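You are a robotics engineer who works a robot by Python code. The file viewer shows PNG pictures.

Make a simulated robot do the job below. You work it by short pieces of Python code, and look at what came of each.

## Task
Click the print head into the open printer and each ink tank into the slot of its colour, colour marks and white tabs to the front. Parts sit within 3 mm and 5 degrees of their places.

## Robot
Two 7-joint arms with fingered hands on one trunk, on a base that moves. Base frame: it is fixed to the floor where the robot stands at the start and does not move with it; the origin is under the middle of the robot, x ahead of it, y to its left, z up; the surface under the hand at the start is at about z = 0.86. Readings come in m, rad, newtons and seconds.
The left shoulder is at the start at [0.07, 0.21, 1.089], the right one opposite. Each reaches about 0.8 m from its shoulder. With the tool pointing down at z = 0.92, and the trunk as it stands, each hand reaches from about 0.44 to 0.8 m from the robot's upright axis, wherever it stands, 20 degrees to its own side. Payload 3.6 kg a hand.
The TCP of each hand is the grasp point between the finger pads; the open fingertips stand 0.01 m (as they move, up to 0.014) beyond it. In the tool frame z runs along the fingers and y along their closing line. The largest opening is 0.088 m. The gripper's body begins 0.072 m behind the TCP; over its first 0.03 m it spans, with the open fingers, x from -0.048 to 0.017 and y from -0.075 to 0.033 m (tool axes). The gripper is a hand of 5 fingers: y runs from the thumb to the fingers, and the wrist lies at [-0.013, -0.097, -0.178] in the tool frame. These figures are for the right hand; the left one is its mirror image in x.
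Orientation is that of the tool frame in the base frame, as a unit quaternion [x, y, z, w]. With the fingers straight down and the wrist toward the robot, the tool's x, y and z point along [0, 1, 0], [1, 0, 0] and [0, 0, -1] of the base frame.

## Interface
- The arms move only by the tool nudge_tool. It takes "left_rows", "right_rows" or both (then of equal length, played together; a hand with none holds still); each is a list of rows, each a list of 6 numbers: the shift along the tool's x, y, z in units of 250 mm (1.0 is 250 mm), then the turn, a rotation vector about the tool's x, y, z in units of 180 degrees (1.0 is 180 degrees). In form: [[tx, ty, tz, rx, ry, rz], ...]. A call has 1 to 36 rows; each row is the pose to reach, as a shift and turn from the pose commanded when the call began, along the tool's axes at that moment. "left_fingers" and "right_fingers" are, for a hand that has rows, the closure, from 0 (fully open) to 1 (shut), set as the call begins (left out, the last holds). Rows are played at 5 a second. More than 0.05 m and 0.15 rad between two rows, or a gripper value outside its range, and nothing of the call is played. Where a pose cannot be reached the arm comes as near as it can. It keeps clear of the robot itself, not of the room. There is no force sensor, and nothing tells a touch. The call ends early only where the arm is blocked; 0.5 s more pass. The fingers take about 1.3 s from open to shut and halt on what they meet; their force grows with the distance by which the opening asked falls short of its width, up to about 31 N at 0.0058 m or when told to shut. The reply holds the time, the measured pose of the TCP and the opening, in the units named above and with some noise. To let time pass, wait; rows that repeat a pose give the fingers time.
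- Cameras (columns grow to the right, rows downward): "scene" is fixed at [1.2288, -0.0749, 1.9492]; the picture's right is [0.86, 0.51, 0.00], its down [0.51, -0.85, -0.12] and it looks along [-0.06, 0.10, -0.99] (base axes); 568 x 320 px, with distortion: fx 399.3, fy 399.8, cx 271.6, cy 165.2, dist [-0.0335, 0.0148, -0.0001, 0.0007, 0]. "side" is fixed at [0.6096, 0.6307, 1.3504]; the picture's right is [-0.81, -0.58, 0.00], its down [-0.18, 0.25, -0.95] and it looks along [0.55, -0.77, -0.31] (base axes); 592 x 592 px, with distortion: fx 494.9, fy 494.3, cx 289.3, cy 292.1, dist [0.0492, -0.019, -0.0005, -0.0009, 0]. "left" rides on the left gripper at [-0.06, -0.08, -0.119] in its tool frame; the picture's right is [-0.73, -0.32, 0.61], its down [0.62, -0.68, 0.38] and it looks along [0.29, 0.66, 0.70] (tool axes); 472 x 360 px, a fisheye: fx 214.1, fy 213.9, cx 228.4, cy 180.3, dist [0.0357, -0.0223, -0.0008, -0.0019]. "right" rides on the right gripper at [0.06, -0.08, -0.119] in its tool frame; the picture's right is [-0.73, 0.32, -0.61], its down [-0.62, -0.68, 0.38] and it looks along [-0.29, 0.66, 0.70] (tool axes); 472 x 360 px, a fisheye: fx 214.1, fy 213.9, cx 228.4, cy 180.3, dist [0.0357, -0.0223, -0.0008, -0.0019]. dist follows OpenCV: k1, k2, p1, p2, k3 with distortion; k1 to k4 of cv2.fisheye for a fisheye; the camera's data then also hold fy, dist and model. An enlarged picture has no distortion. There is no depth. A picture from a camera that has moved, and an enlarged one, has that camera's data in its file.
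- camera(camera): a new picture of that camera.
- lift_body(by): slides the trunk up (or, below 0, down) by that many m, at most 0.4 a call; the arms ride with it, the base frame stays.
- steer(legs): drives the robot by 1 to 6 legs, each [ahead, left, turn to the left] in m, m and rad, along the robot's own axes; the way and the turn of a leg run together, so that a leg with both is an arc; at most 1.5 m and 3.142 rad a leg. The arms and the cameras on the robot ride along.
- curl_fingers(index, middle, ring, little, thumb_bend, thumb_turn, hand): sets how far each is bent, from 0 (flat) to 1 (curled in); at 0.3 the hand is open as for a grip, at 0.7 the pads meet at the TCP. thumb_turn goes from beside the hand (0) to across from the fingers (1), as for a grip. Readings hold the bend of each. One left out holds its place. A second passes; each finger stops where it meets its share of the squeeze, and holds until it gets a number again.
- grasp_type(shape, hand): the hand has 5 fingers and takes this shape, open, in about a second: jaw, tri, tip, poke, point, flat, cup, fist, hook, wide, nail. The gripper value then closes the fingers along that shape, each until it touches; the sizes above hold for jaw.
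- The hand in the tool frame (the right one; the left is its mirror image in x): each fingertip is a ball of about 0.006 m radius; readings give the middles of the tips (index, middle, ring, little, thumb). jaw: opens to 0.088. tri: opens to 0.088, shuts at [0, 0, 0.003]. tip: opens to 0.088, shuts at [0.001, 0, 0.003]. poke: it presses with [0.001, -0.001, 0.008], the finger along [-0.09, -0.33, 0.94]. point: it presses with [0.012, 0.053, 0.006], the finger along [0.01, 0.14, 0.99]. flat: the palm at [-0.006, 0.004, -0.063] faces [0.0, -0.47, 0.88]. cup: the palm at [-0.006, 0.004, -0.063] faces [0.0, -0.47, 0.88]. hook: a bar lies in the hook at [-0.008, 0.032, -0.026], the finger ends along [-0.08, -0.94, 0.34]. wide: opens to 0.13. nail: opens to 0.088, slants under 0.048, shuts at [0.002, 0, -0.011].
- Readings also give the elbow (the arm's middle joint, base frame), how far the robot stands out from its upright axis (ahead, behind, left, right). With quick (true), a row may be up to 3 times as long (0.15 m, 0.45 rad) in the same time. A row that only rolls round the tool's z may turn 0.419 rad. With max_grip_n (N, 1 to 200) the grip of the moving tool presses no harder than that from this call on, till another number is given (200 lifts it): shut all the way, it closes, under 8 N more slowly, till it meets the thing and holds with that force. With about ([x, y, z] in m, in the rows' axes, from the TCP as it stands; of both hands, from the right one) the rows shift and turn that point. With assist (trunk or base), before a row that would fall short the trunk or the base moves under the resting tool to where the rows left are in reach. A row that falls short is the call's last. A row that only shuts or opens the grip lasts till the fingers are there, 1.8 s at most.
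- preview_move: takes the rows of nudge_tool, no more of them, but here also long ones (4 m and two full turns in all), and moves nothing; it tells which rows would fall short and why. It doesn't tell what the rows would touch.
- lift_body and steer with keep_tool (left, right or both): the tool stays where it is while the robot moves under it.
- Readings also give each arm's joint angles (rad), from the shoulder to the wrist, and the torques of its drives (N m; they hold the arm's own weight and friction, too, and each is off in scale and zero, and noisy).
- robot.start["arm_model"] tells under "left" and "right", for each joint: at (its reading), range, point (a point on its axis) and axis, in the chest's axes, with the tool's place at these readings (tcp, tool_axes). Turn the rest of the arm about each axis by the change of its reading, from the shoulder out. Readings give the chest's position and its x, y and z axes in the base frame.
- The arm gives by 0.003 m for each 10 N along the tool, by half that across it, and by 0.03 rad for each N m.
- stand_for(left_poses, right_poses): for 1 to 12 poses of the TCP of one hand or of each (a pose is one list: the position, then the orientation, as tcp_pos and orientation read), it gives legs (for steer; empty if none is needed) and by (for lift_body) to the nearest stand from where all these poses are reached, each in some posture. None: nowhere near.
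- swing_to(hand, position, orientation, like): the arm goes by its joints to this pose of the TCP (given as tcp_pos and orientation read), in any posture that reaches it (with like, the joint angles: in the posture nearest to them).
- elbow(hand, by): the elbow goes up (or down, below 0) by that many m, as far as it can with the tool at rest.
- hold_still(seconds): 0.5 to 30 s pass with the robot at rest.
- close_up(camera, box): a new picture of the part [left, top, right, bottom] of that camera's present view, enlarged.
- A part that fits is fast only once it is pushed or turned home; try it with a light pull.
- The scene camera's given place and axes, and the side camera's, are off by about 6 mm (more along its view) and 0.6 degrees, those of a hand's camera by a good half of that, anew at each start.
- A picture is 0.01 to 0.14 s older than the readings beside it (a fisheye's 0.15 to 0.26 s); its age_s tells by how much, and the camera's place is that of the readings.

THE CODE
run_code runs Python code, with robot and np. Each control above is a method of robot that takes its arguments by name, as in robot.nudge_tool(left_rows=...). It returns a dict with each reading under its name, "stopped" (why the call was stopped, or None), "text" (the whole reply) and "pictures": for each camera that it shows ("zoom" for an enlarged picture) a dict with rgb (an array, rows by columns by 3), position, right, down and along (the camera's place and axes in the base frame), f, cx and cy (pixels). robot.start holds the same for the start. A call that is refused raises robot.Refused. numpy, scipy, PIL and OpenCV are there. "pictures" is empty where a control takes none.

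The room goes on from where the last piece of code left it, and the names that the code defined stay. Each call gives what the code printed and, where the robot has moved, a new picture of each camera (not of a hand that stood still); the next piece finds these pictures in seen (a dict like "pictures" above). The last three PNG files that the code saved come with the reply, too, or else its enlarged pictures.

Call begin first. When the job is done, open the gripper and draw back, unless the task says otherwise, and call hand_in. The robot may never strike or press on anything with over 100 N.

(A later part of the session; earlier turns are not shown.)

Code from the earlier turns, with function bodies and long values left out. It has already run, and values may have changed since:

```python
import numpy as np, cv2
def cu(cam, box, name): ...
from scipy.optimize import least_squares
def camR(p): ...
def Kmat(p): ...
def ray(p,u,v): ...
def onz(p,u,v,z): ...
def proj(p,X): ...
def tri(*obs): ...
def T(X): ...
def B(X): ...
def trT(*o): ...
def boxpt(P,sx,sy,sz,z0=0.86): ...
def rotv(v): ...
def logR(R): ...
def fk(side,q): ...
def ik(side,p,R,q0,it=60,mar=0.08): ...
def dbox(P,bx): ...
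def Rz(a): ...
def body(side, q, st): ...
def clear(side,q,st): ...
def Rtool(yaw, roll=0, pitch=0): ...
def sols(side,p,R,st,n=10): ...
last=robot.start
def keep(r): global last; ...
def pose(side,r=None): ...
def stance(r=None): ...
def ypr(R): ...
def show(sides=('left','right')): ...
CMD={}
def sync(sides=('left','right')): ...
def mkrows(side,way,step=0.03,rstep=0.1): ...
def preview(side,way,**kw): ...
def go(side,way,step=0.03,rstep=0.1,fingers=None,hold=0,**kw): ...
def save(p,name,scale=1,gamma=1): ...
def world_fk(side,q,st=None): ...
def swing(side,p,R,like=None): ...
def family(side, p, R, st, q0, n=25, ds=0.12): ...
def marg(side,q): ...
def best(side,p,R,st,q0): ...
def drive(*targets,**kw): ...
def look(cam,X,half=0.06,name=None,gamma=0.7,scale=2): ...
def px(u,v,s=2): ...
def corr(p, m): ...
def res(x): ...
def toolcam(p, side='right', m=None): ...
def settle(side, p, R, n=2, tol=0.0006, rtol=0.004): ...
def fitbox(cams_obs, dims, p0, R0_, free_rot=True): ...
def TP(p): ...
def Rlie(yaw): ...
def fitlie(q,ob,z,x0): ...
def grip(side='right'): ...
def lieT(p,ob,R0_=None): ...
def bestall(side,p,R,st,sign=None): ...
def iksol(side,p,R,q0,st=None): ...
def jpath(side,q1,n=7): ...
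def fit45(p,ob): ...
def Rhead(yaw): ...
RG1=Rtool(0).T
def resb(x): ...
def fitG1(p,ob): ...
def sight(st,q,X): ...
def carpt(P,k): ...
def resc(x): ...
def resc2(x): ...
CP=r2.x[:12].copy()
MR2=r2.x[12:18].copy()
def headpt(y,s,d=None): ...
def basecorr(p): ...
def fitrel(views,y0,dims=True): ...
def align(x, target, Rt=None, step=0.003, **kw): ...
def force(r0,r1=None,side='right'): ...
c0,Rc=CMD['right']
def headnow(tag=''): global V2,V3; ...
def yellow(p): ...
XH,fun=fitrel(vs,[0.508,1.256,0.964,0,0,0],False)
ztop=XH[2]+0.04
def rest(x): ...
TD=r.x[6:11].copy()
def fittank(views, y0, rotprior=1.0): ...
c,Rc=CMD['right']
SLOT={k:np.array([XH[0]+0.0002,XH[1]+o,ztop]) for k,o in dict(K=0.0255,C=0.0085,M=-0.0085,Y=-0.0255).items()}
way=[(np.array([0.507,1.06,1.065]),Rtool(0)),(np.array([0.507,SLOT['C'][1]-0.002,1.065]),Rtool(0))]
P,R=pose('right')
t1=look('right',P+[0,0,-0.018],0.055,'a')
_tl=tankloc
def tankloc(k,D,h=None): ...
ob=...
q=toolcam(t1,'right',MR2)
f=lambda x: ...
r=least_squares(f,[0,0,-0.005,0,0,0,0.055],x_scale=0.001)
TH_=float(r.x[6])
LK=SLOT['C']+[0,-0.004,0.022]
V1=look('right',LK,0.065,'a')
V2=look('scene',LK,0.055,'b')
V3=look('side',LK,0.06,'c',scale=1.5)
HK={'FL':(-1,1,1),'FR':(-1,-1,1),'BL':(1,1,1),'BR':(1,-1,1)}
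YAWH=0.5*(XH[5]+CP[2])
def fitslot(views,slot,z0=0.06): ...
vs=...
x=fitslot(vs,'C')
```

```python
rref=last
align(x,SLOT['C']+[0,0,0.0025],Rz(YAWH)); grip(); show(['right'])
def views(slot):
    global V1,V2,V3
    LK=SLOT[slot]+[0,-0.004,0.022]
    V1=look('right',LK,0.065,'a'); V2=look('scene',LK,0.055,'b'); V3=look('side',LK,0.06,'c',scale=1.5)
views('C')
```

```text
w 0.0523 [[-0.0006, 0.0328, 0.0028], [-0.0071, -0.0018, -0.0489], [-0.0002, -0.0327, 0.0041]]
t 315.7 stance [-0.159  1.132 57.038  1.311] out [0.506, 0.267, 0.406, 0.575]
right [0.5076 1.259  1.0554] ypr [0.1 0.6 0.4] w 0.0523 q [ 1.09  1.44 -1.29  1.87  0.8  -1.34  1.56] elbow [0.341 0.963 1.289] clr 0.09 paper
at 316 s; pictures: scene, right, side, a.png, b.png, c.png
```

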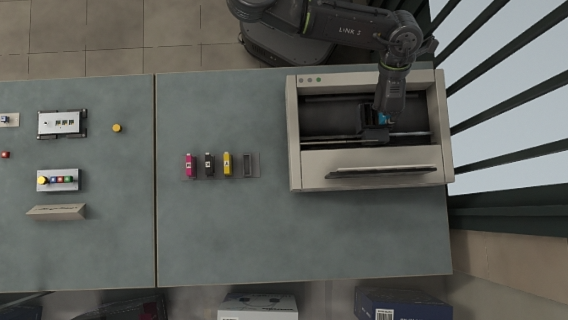

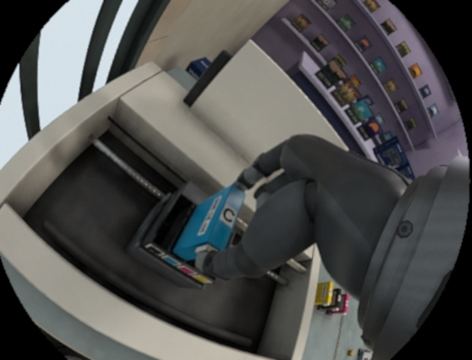

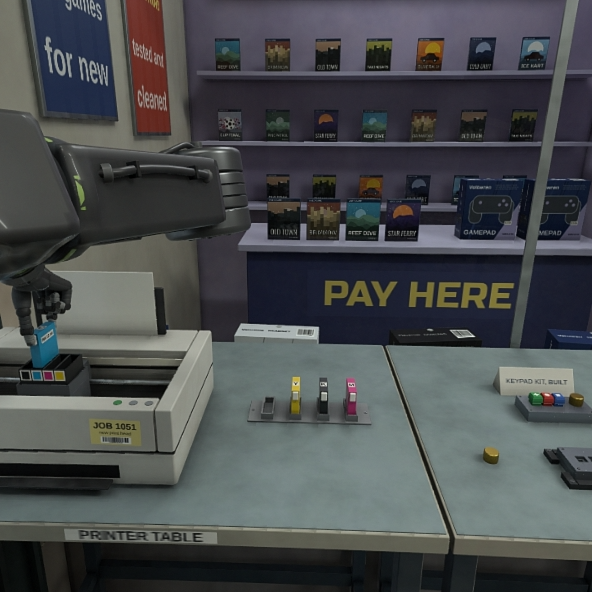

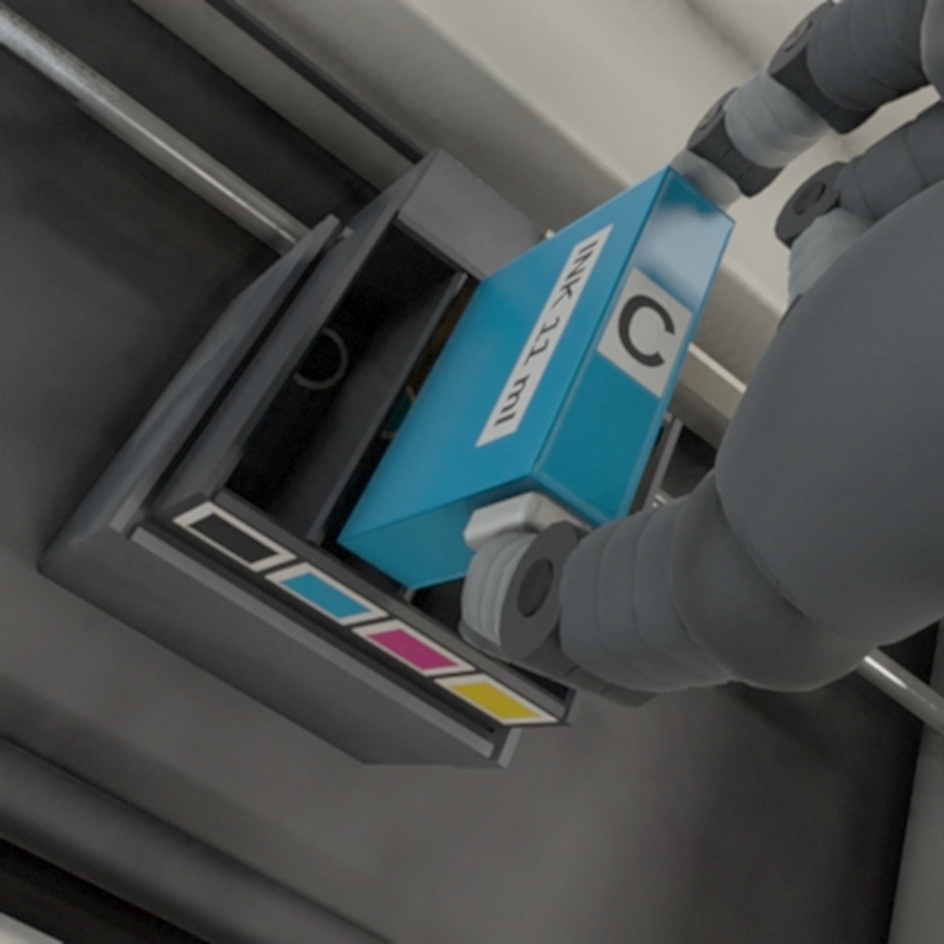

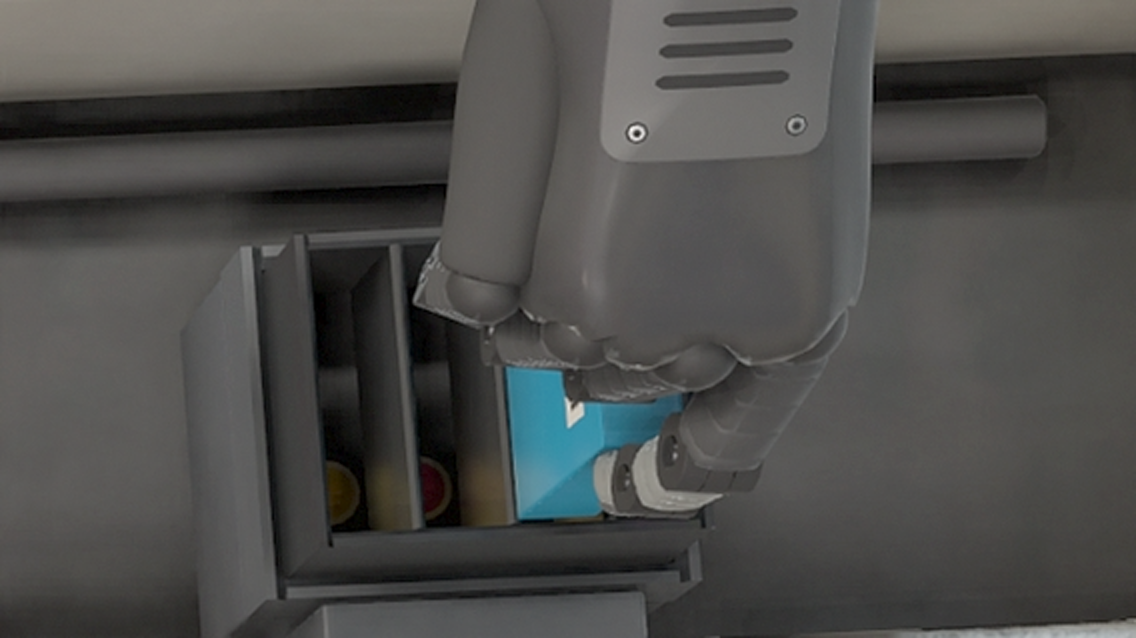

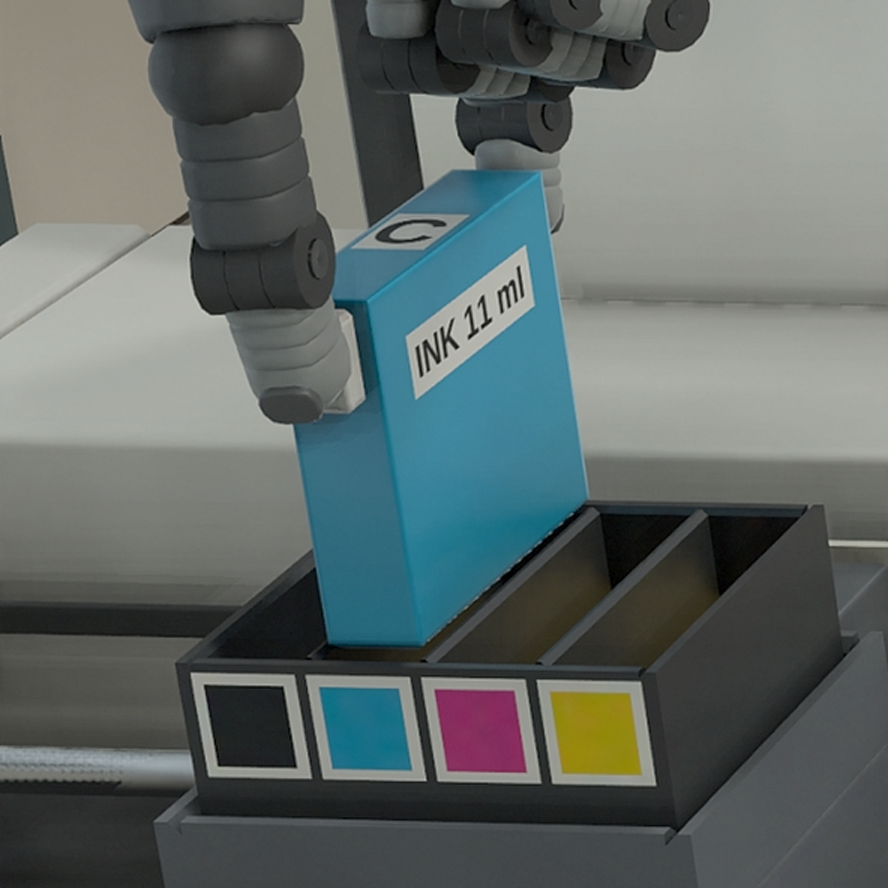

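```python
hS=dict(FR=(293,236),BR=(317,547),BL=(715,528)); hD=dict(FL=(175,663),FR=(657,673),BR=(822,506))
vs=[(V1,2,dict(FL=(206,491),BL=(394,203),FR=(566,725),cFL=(108,525),cBL=(329,214),cFR=(504,767)),dict(BL=(668,166),BR=(736,224),FL=(529,474),lBL=(634,268),lBR=(693,315),lFR=(660,400),lFL=(597,349),bFL=(336,541),bFR=(412,591),bBL=(482,281))),
(V2,2,hS,dict(bBR=(516,520),BR=(605,446))),
(V3,1.5,hD,dict(BL=(452,169),BR=(541,171),FR=(367,301),bFL=(328,644),bFR=(420,646),bBR=(589,499),lBL=(395,214),lBR=(470,215),lFR=(423,250),lFL=(349,249)))]
x=fitslot(vs,'C')
```

```text
C bottom offset (mm) [ 0.19 -1.36  1.66] turn deg [-0.11  0.14 -0.36] max res 3.0 at 4
at 316 s; pictures: none, as the robot has not moved
```

```python
align(x,SLOT['C']+[0,0,0.0012],Rz(YAWH)); grip(); show(['right'])
views('C')
```

```text
w 0.0523 [[-0.0006, 0.0328, 0.0028], [-0.0071, -0.0018, -0.0489], [-0.0002, -0.0327, 0.0041]]
t 316.4 stance [-0.159  1.132 57.038  1.311] out [0.507, 0.267, 0.406, 0.575]
right [0.5087 1.2612 1.0531] ypr [ 0.5  0.6 -0.1] w 0.0523 q [ 1.09  1.44 -1.29  1.87  0.79 -1.33  1.56] elbow [0.339 0.967 1.284] clr 0.091 paper
at 316 s; pictures: scene, side, a.png, b.png, c.png
```

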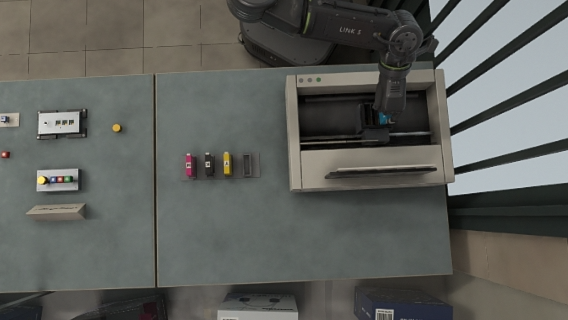

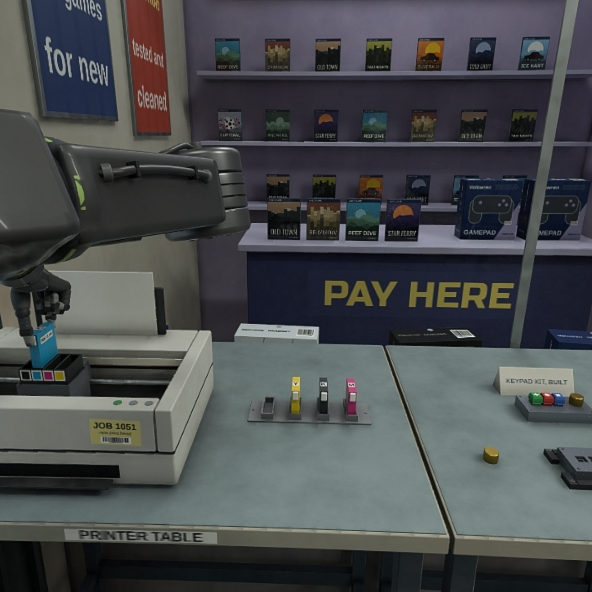

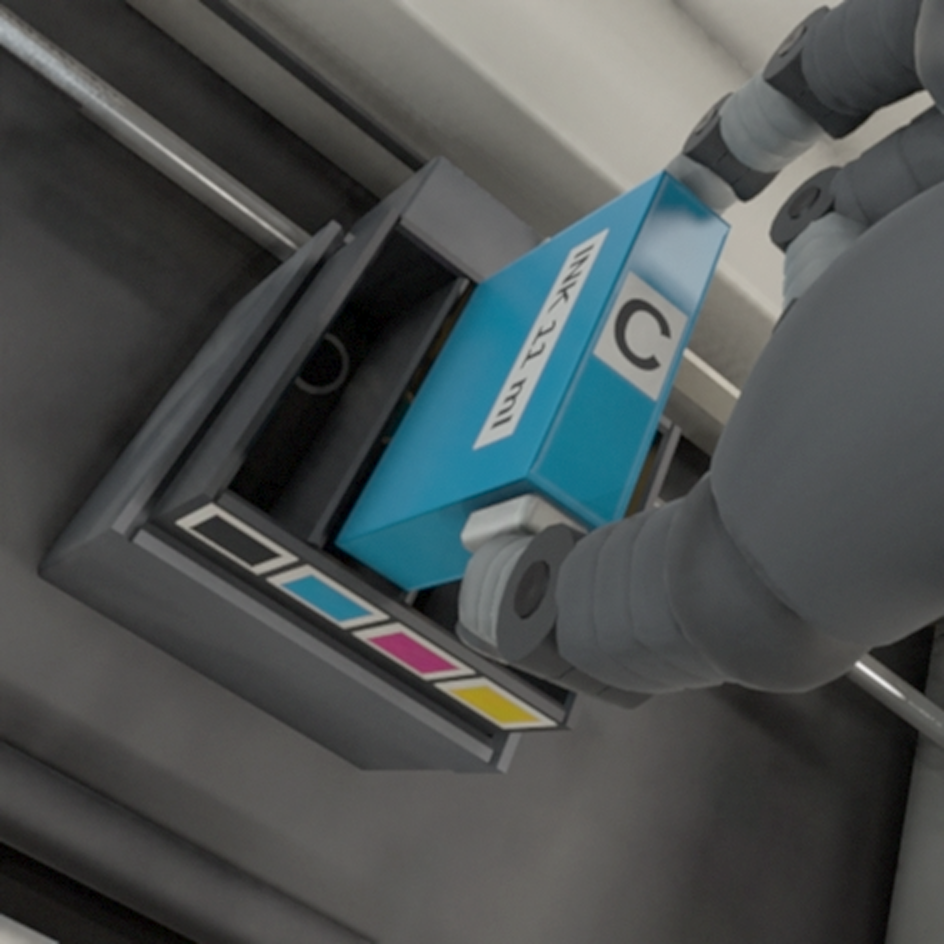

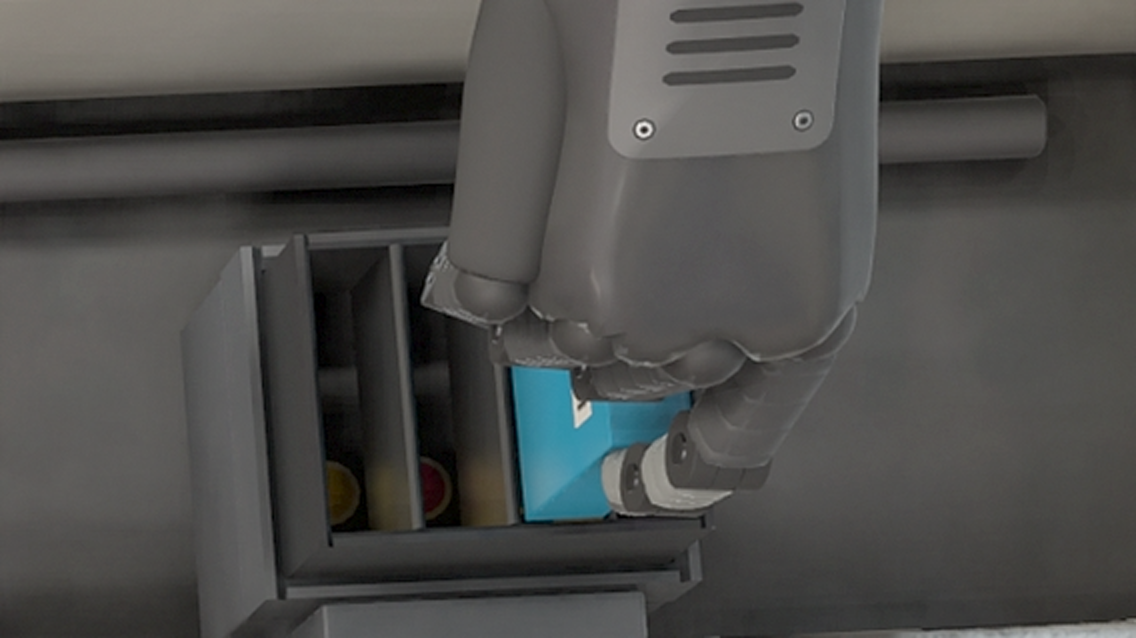

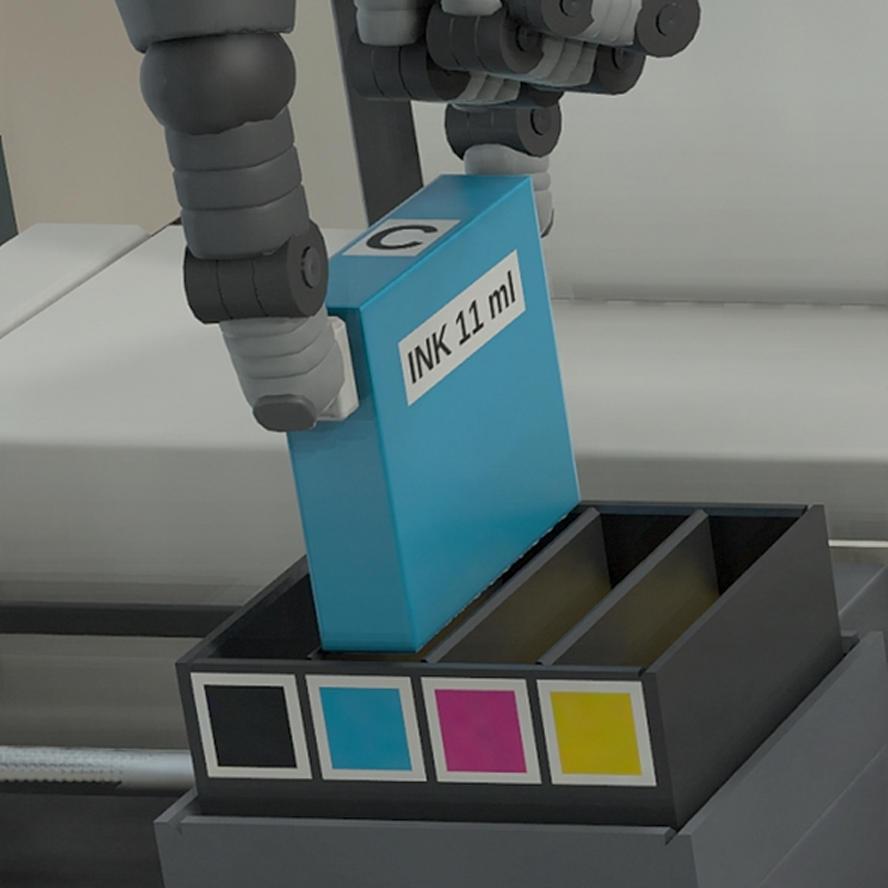

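```python
def sideview(slot): return look('side',SLOT[slot]+[0,-0.004,0.022],0.06)
def mktemplate(p,box,s=1.5):
    l,t,r_,b=[int(round(v/s)) for v in box]; return dict(im=cv2.cvtColor(p['rgb'],cv2.COLOR_RGB2GRAY)[t:b,l:r_].copy(),o=np.array([l,t],float))
def track(p,tp):
    g=cv2.cvtColor(p['rgb'],cv2.COLOR_RGB2GRAY); m=cv2.matchTemplate(g,tp['im'],cv2.TM_CCOEFF_NORMED); _,v,_,(u,w)=cv2.minMaxLoc(m)
    du=dw=0
    if 0<u<m.shape[1]-1 and 0<w<m.shape[0]-1:
        du=0.5*(m[w,u-1]-m[w,u+1])/(m[w,u-1]-2*v+m[w,u+1]); dw=0.5*(m[w-1,u]-m[w+1,u])/(m[w-1,u]-2*v+m[w+1,u])
    return np.array([u+du,w+dw])-tp['o'],v
def descend(slot,tp,dzs,fmax=5.0,lagmax=0.004,db=0.0):
    global V3
    q=TP(basecorr(V3)); X=SLOT[slot]+[0,0,0.045]; dv=(proj(q,X-[0,0,0.02])-proj(q,X))[0]/0.02
    for dz in dzs:
        go('right',[(c0+[0,db,-dz],Rc0)],step=0.002,hold=1); V3=sideview(slot); d,v=track(V3,tp); F=force(rref)
        mv=d[1]/dv[1]; print('cmd %.1f  tank down %.1f  side %.1f mm  match %.2f'%(dz*1e3,mv*1e3,(d[0]-mv*dv[0])/4.4,v),'F',F,'w',last['right_gripper_width'])
        if -F[2]>fmax or dz-mv>lagmax or last.get('stopped'): print('halt'); break
    save(V3,'c',1.5,0.7)
tp=mktemplate(V3,(395,245,530,410)); c0,Rc0=CMD['right']; rref=last
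descend('C',tp,[0.003,0.006,0.010,0.014,0.018,0.022,0.026])
```

```text
cmd 3.0  tank down 2.1  side 0.5 mm  match 0.95 F [ 2.5  1.7 -3.1] w 0.0522
cmd 6.0  tank down 6.4  side 0.0 mm  match 0.96 F [ 2.1  2.  -1.4] w 0.0522
cmd 10.0  tank down 10.4  side -0.1 mm  match 0.92 F [ 1.6  1.3 -1.2] w 0.0542
cmd 14.0  tank down 12.2  side 0.7 mm  match 0.90 F [ 3.1  1.7 -4.5] w 0.0541
cmd 18.0  tank down 16.4  side 0.9 mm  match 0.87 F [ 2.8  0.3 -4.2] w 0.0541
cmd 22.0  tank down 18.8  side 0.5 mm  match 0.87 F [ 1.2  0.8 -5.4] w 0.0541
halt
at 322 s; pictures: scene, right, side, c.png
```

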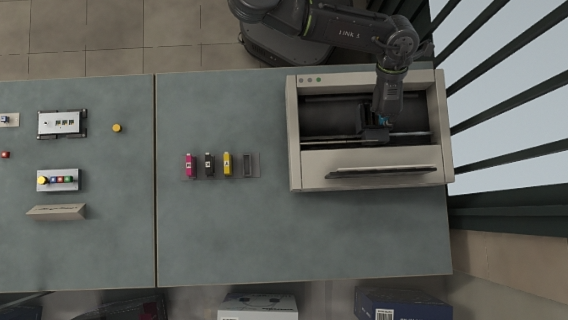

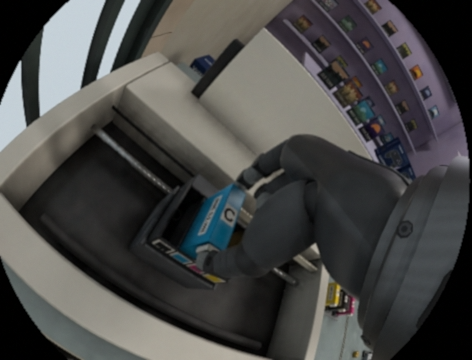

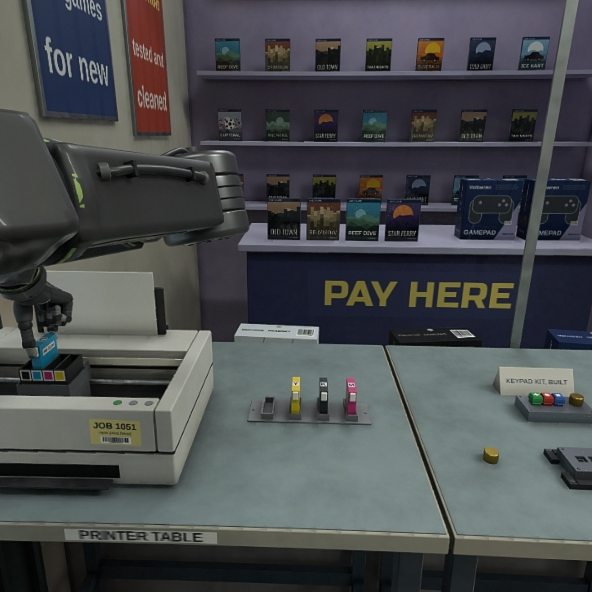

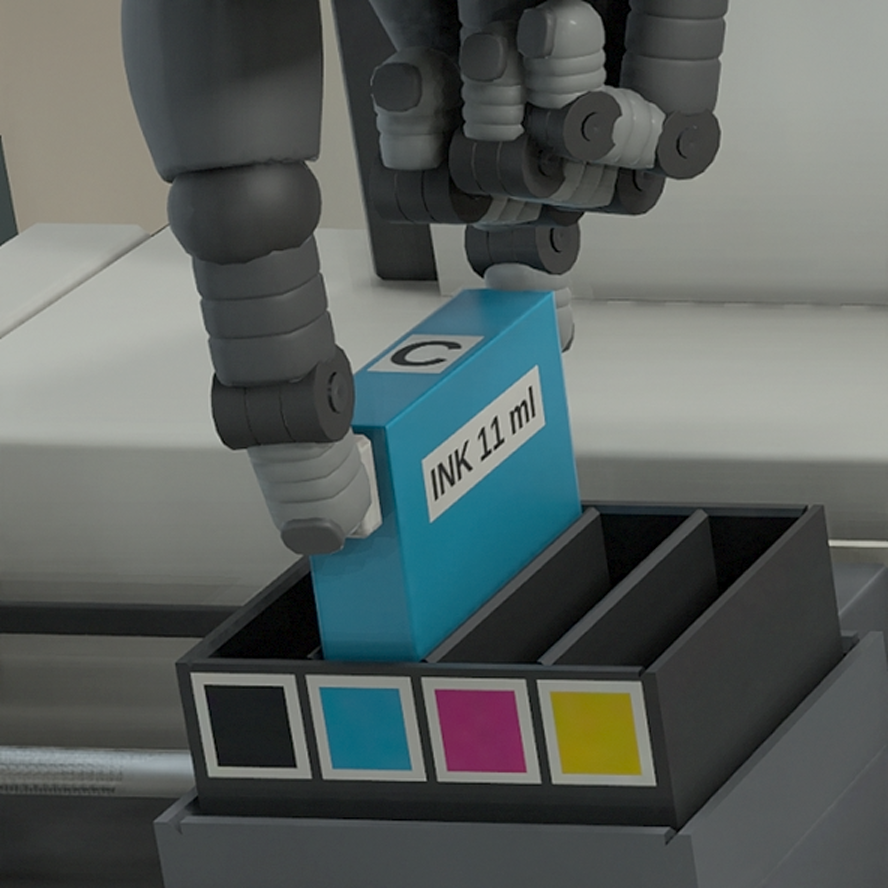

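```python
go('right',[CMD['right']],fingers=1.0,hold=3,max_grip_n=18); grip()
descend('C',tp,[0.026,0.030,0.033,0.036,0.039,0.042],fmax=16,lagmax=0.011)
```

```text
w 0.0496 [[-0.0001, 0.0329, 0.0041], [-0.0071, -0.0018, -0.0489], [-0.0001, -0.0306, 0.0032]]
cmd 26.0  tank down 20.6  side -0.0 mm  match 0.90 F [ 3.1  1.6 -9.7] w 0.0497
cmd 30.0  tank down 24.5  side 0.3 mm  match 0.91 F [ 2.2  0.4 -9. ] w 0.0487
cmd 33.0  tank down 28.0  side 0.2 mm  match 0.87 F [ 1.5  0.1 -7.7] w 0.0486
cmd 36.0  tank down 30.4  side 0.1 mm  match 0.84 F [ 2.7  0.9 -8.5] w 0.0486
cmd 39.0  tank down 31.6  side -0.0 mm  match 0.73 F [ 0.7 -1.6 -9.6] w 0.0485
cmd 42.0  tank down 31.8  side 0.1 mm  match 0.73 F [  0.3  -2.1 -13.4] w 0.0484
at 328 s; pictures: scene, right, side, c.png
```

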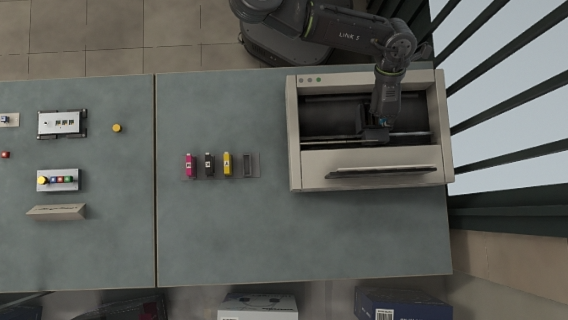

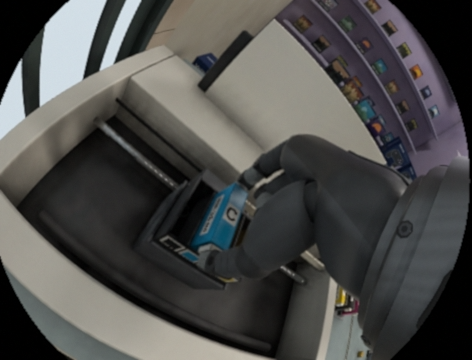

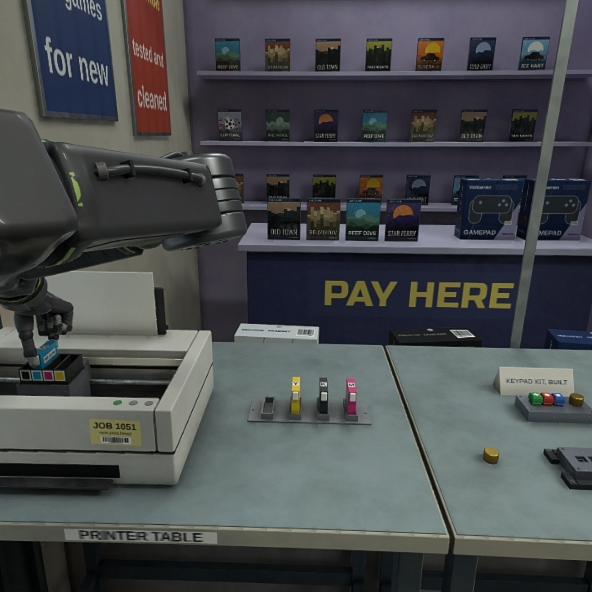

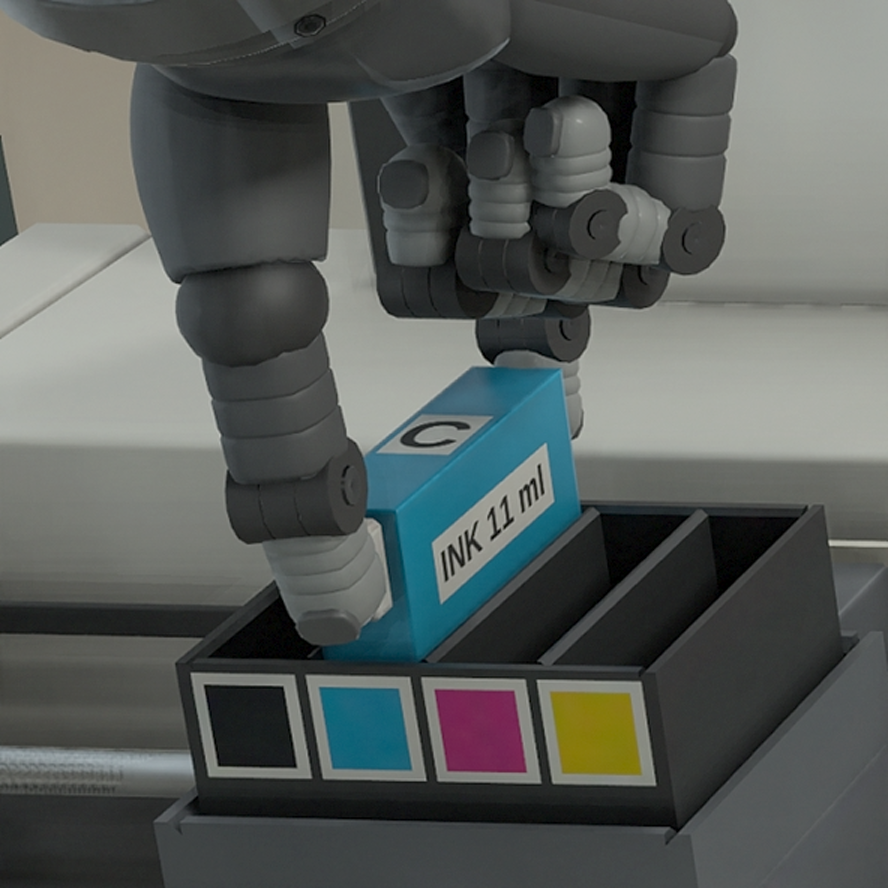

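```python
V2=look('scene',SLOT['C']+[0,-0.004,0.022],0.055,'b')
vs=[(V3,1.5,hD,dict(BL=(473,367),BR=(561,369),FR=(396,510),lBL=(418,414),lBR=(493,416),lFR=(449,454),lFL=(376,453)))]
x=fitslot(vs,'C',0.024)
tp2=mktemplate(V3,(425,440,560,610)); c00=c0.copy()
q=TP(basecorr(V3))
for dz in (0.045,0.048):
    go('right',[(c0+[0,0,-dz],Rc0)],step=0.0015,hold=2,max_grip_n=25); V3=sideview('C'); print(dz,track(V3,tp2),force(rref)); grip()
save(V3,'c',1.5,0.7)
```

```text
C bottom offset (mm) [ -7.67  -4.   -27.66] turn deg [0.62 0.41 0.83] max res 2.7 at 0
0.045 (array([-0.4536,  0.1513]), 0.9511258602142334) [  0.4  -1.3 -18.6]
w 0.046 [[-0.0002, 0.0332, 0.0029], [-0.0071, -0.0018, -0.0489], [-0.0011, -0.0292, 0.0024]]
0.048 (array([-0.6534,  0.6075]), 0.9539998769760132) [  0.    0.9 -22.9]
w 0.0457 [[-0.0012, 0.0333, 0.0031], [-0.0071, -0.0018, -0.0489], [-0.0011, -0.0292, 0.0024]]
at 330 s; pictures: scene, side, b.png, c.png
```

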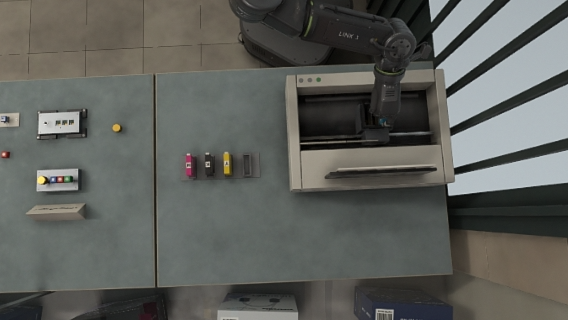

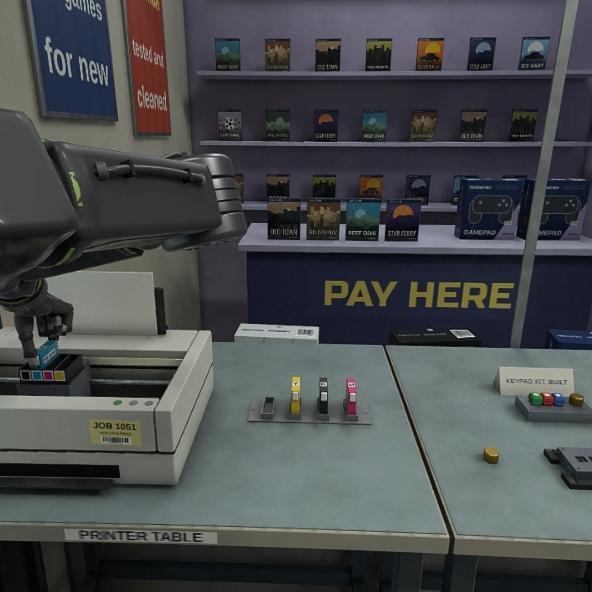

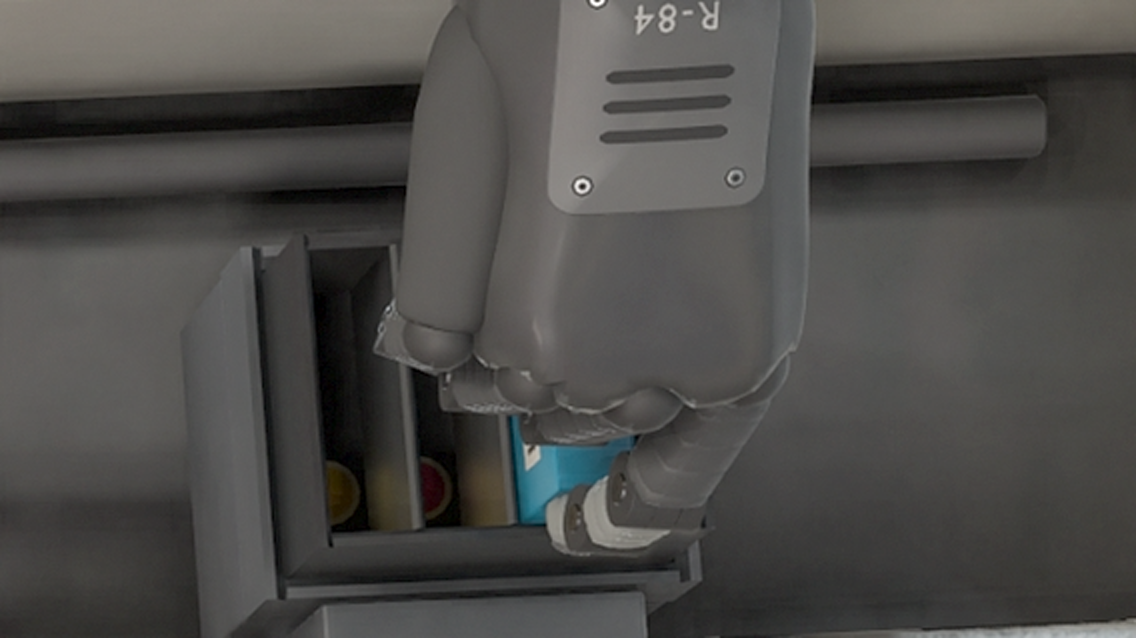

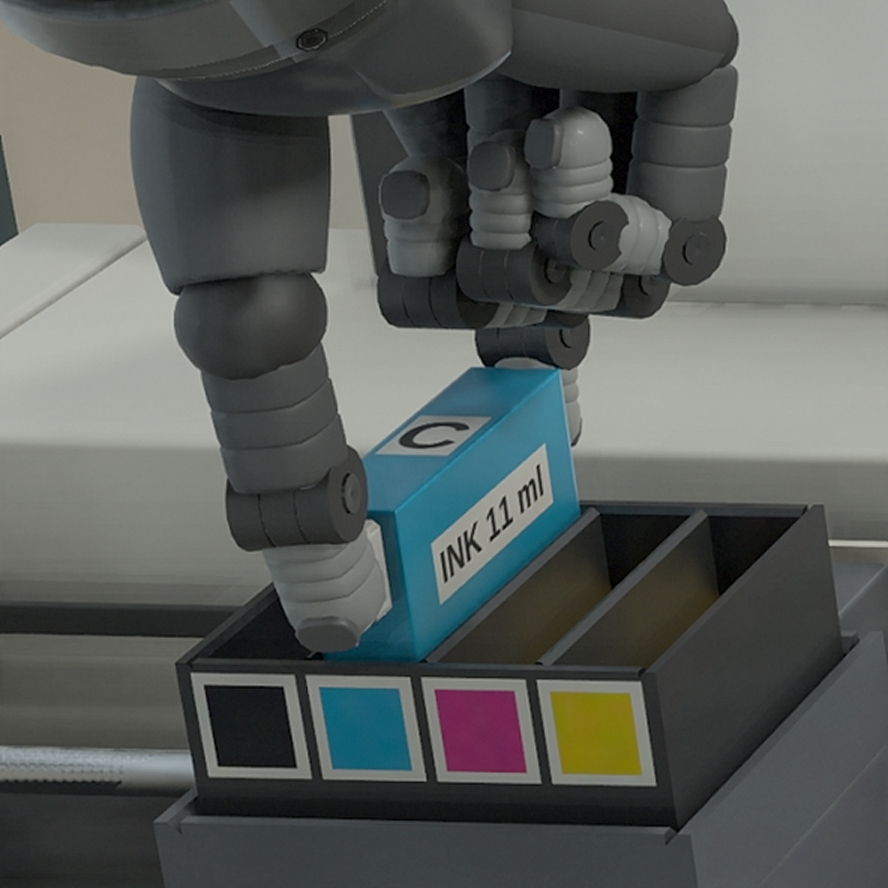

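```python
go('right',[(c0+[0,0,-0.034],Rc0)],step=0.003,hold=1,max_grip_n=16); V3=sideview('C'); print(track(V3,tp2),force(rref)); grip()
for dz in (0.032,0.0305,0.029,0.0275):
    go('right',[(c0+[0,0,-dz],Rc0)],step=0.001,hold=2); V3=sideview('C'); d,v=track(V3,tp2); F=force(rref); print(dz,d,round(v,2),F)
    if F[2]>6.5 or d[1]<-3: break
save(V3,'c',1.5,0.7)
```

```text
(array([-0.637 , -0.0518]), 0.9709533452987671) [ 1.1 -2.  -0.2]
w 0.0476 [[-0.0002, 0.032, 0.0032], [-0.0071, -0.0018, -0.0489], [0.0004, -0.0312, 0.0032]]
0.032 [-1.193  -0.7055] 0.98 [ 1.8 -0.1  2.1]
0.0305 [-0.8747 -1.2988] 0.98 [ 2.6 -0.4  4.4]
0.029 [-0.3341 -3.2755] 0.95 [ 1.2 -1.9  7.8]
at 334 s; pictures: scene, right, side, c.png
```

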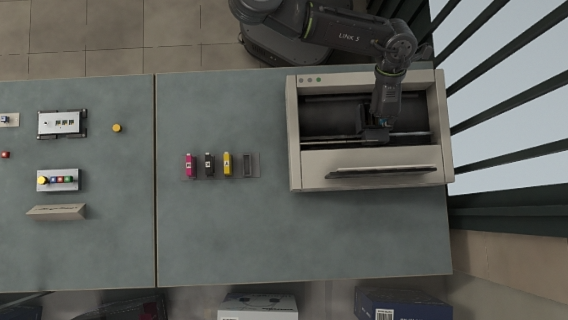

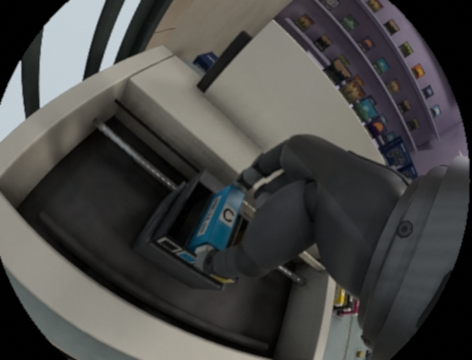

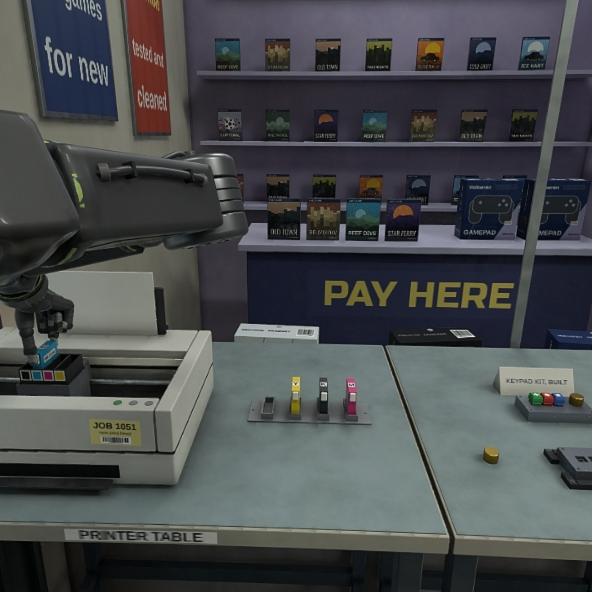

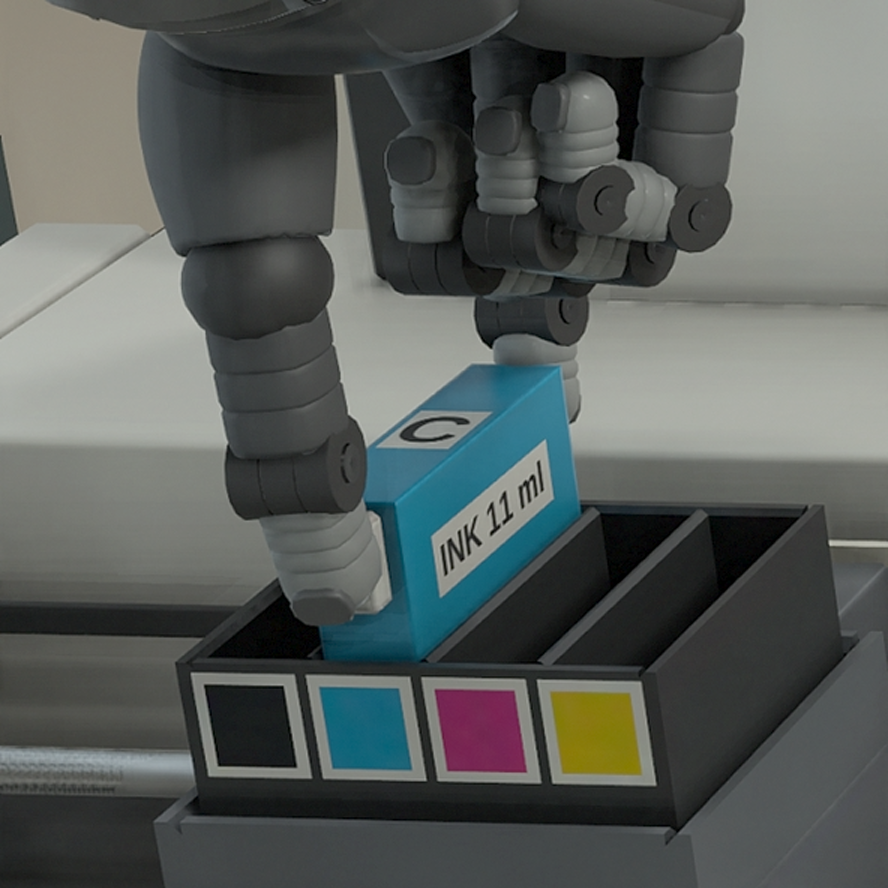

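```python
for dz in (0.036,0.041,0.044):
    go('right',[(c0+[0,0,-dz],Rc0)],step=0.002,hold=2,max_grip_n=20); V3=sideview('C'); print(dz,track(V3,tp2),force(rref))
go('right',[(c0+[0,0,-0.0345],Rc0)],step=0.003,hold=1); print(force(rref))
go('right',[CMD['right']],fingers=0.3,hold=3); go('right',[CMD['right']],fingers=0.2,hold=2); grip()
V3=sideview('C'); print(track(V3,tp2))
c,Rc=CMD['right']
go('right',[(np.array([c[0],c[1],1.062]),Rtool(0))],step=0.01,hold=1)
go('right',[(np.array([0.508,1.14,1.07]),Rtool(0))],hold=2); show(['right'])
views('C'); print(track(V3,tp2))
```

```text
0.036 (array([ 0.6131, -2.1661]), 0.9579154849052429) [ 0.3 -1.2 -5.4]
0.041 (array([-0.3752, -0.1129]), 0.9501742720603943) [  1.2  -1.1 -12.9]
0.044 (array([-0.3496,  0.1708]), 0.9454631209373474) [ -1.   -1.9 -15.1]
[ 1.3 -1.7 -0.6]
w 0.0711 [[0.0, 0.0406, 0.0035], [-0.0072, -0.0026, -0.0397], [0.0006, -0.042, 0.002]]
(array([-1.2505, -0.295 ]), 0.9392099380493164)
t 344.2 stance [-0.16   1.132 57.038  1.31 ] out [0.406, 0.267, 0.406, 0.603]
right [0.5094 1.1389 1.0681] ypr [ 0.1 -0.2 -0.2] w 0.0711 q [ 1.09  1.82 -1.4   2.02  0.86 -1.11  1.48] elbow [0.287 0.877 1.336] clr 0.093 paper
(array([-1.2492, -0.2406]), 0.8948925137519836)
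at 344 s; pictures: scene, right, side, a.png, b.png, c.png
```

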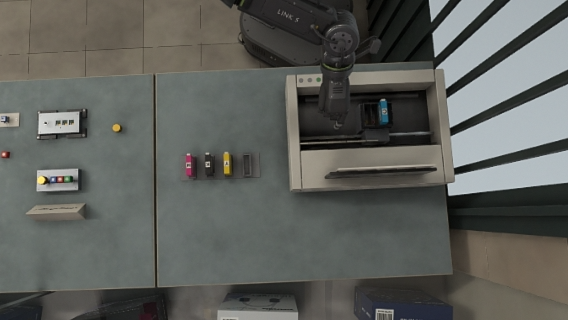

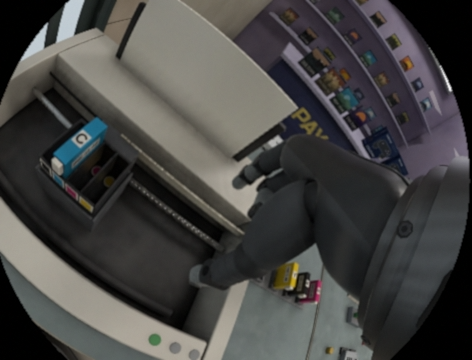

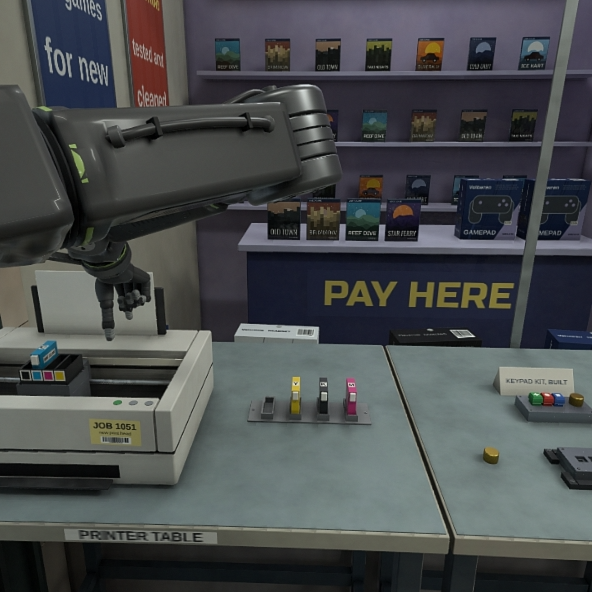

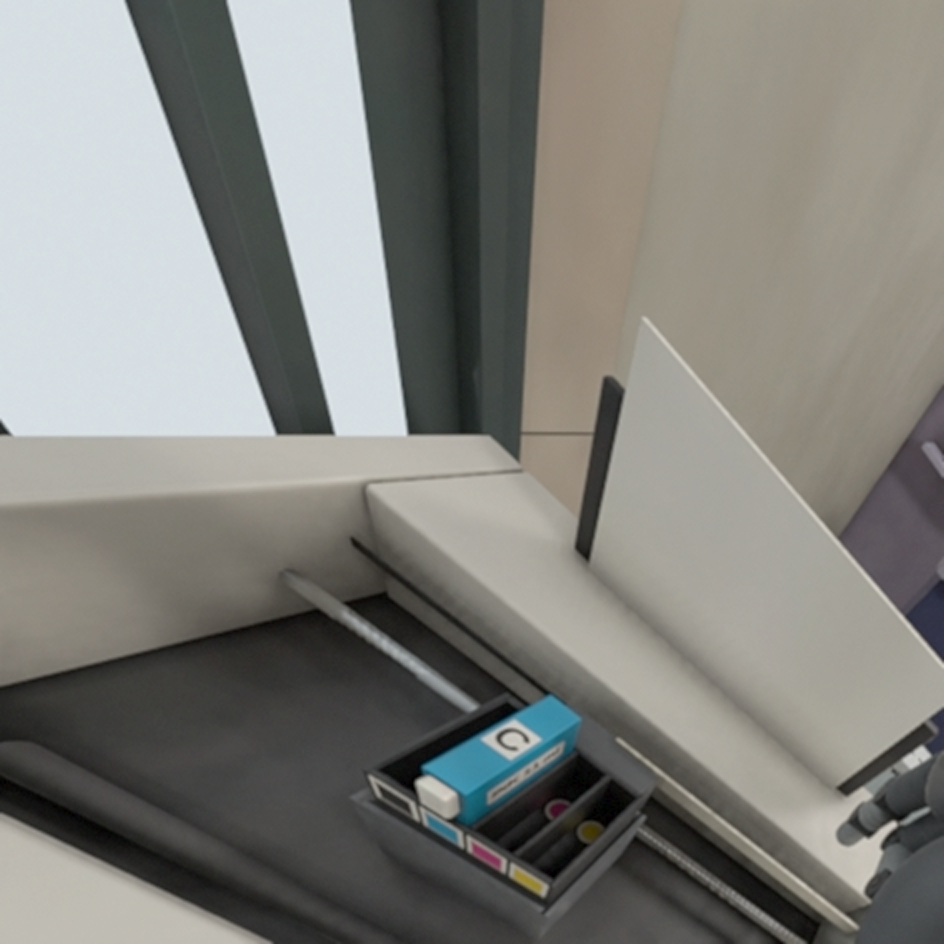

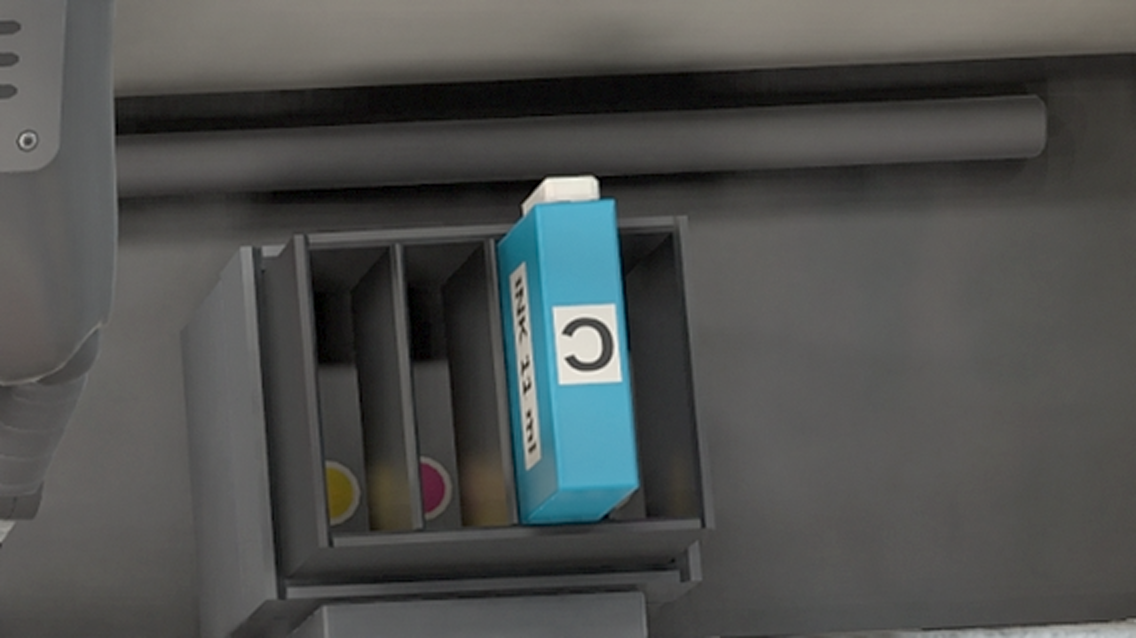

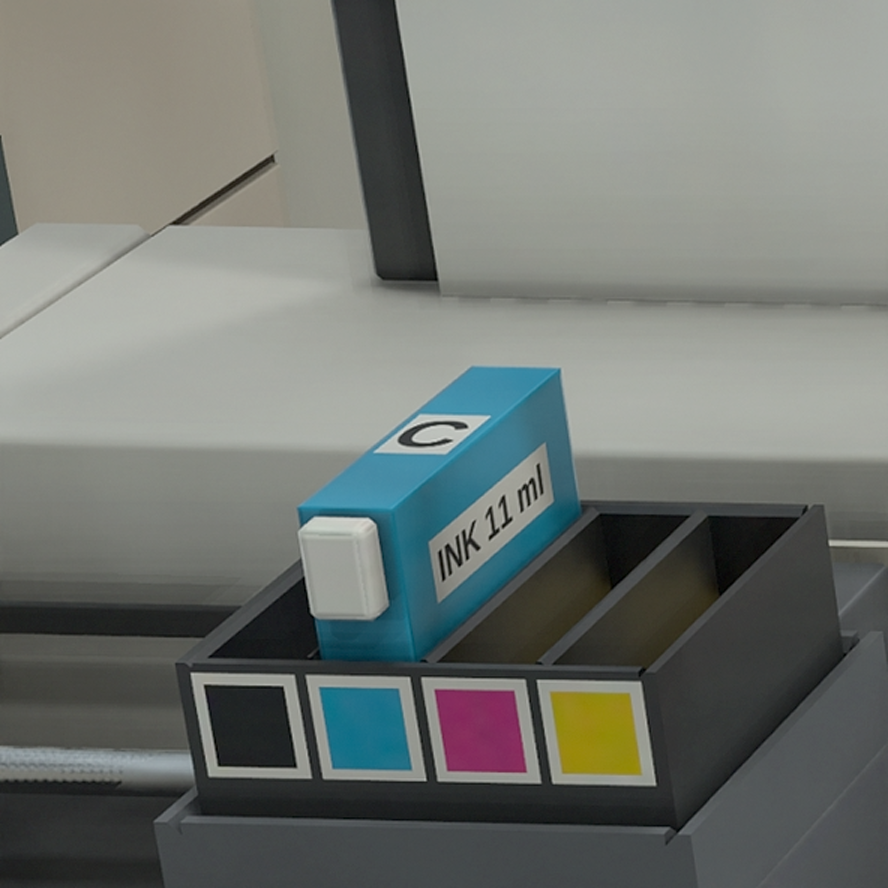

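```python
r=robot.camera(camera='scene'); r2=robot.camera(camera='side')
from PIL import Image
Image.fromarray(r['pictures']['scene']['rgb']).resize((1136,640)).save('a.png')
Image.fromarray(r2['pictures']['side']['rgb']).save('b.png')
print(r['text'])
```

```text
taken
at 344 s; pictures: a.png, b.png
```

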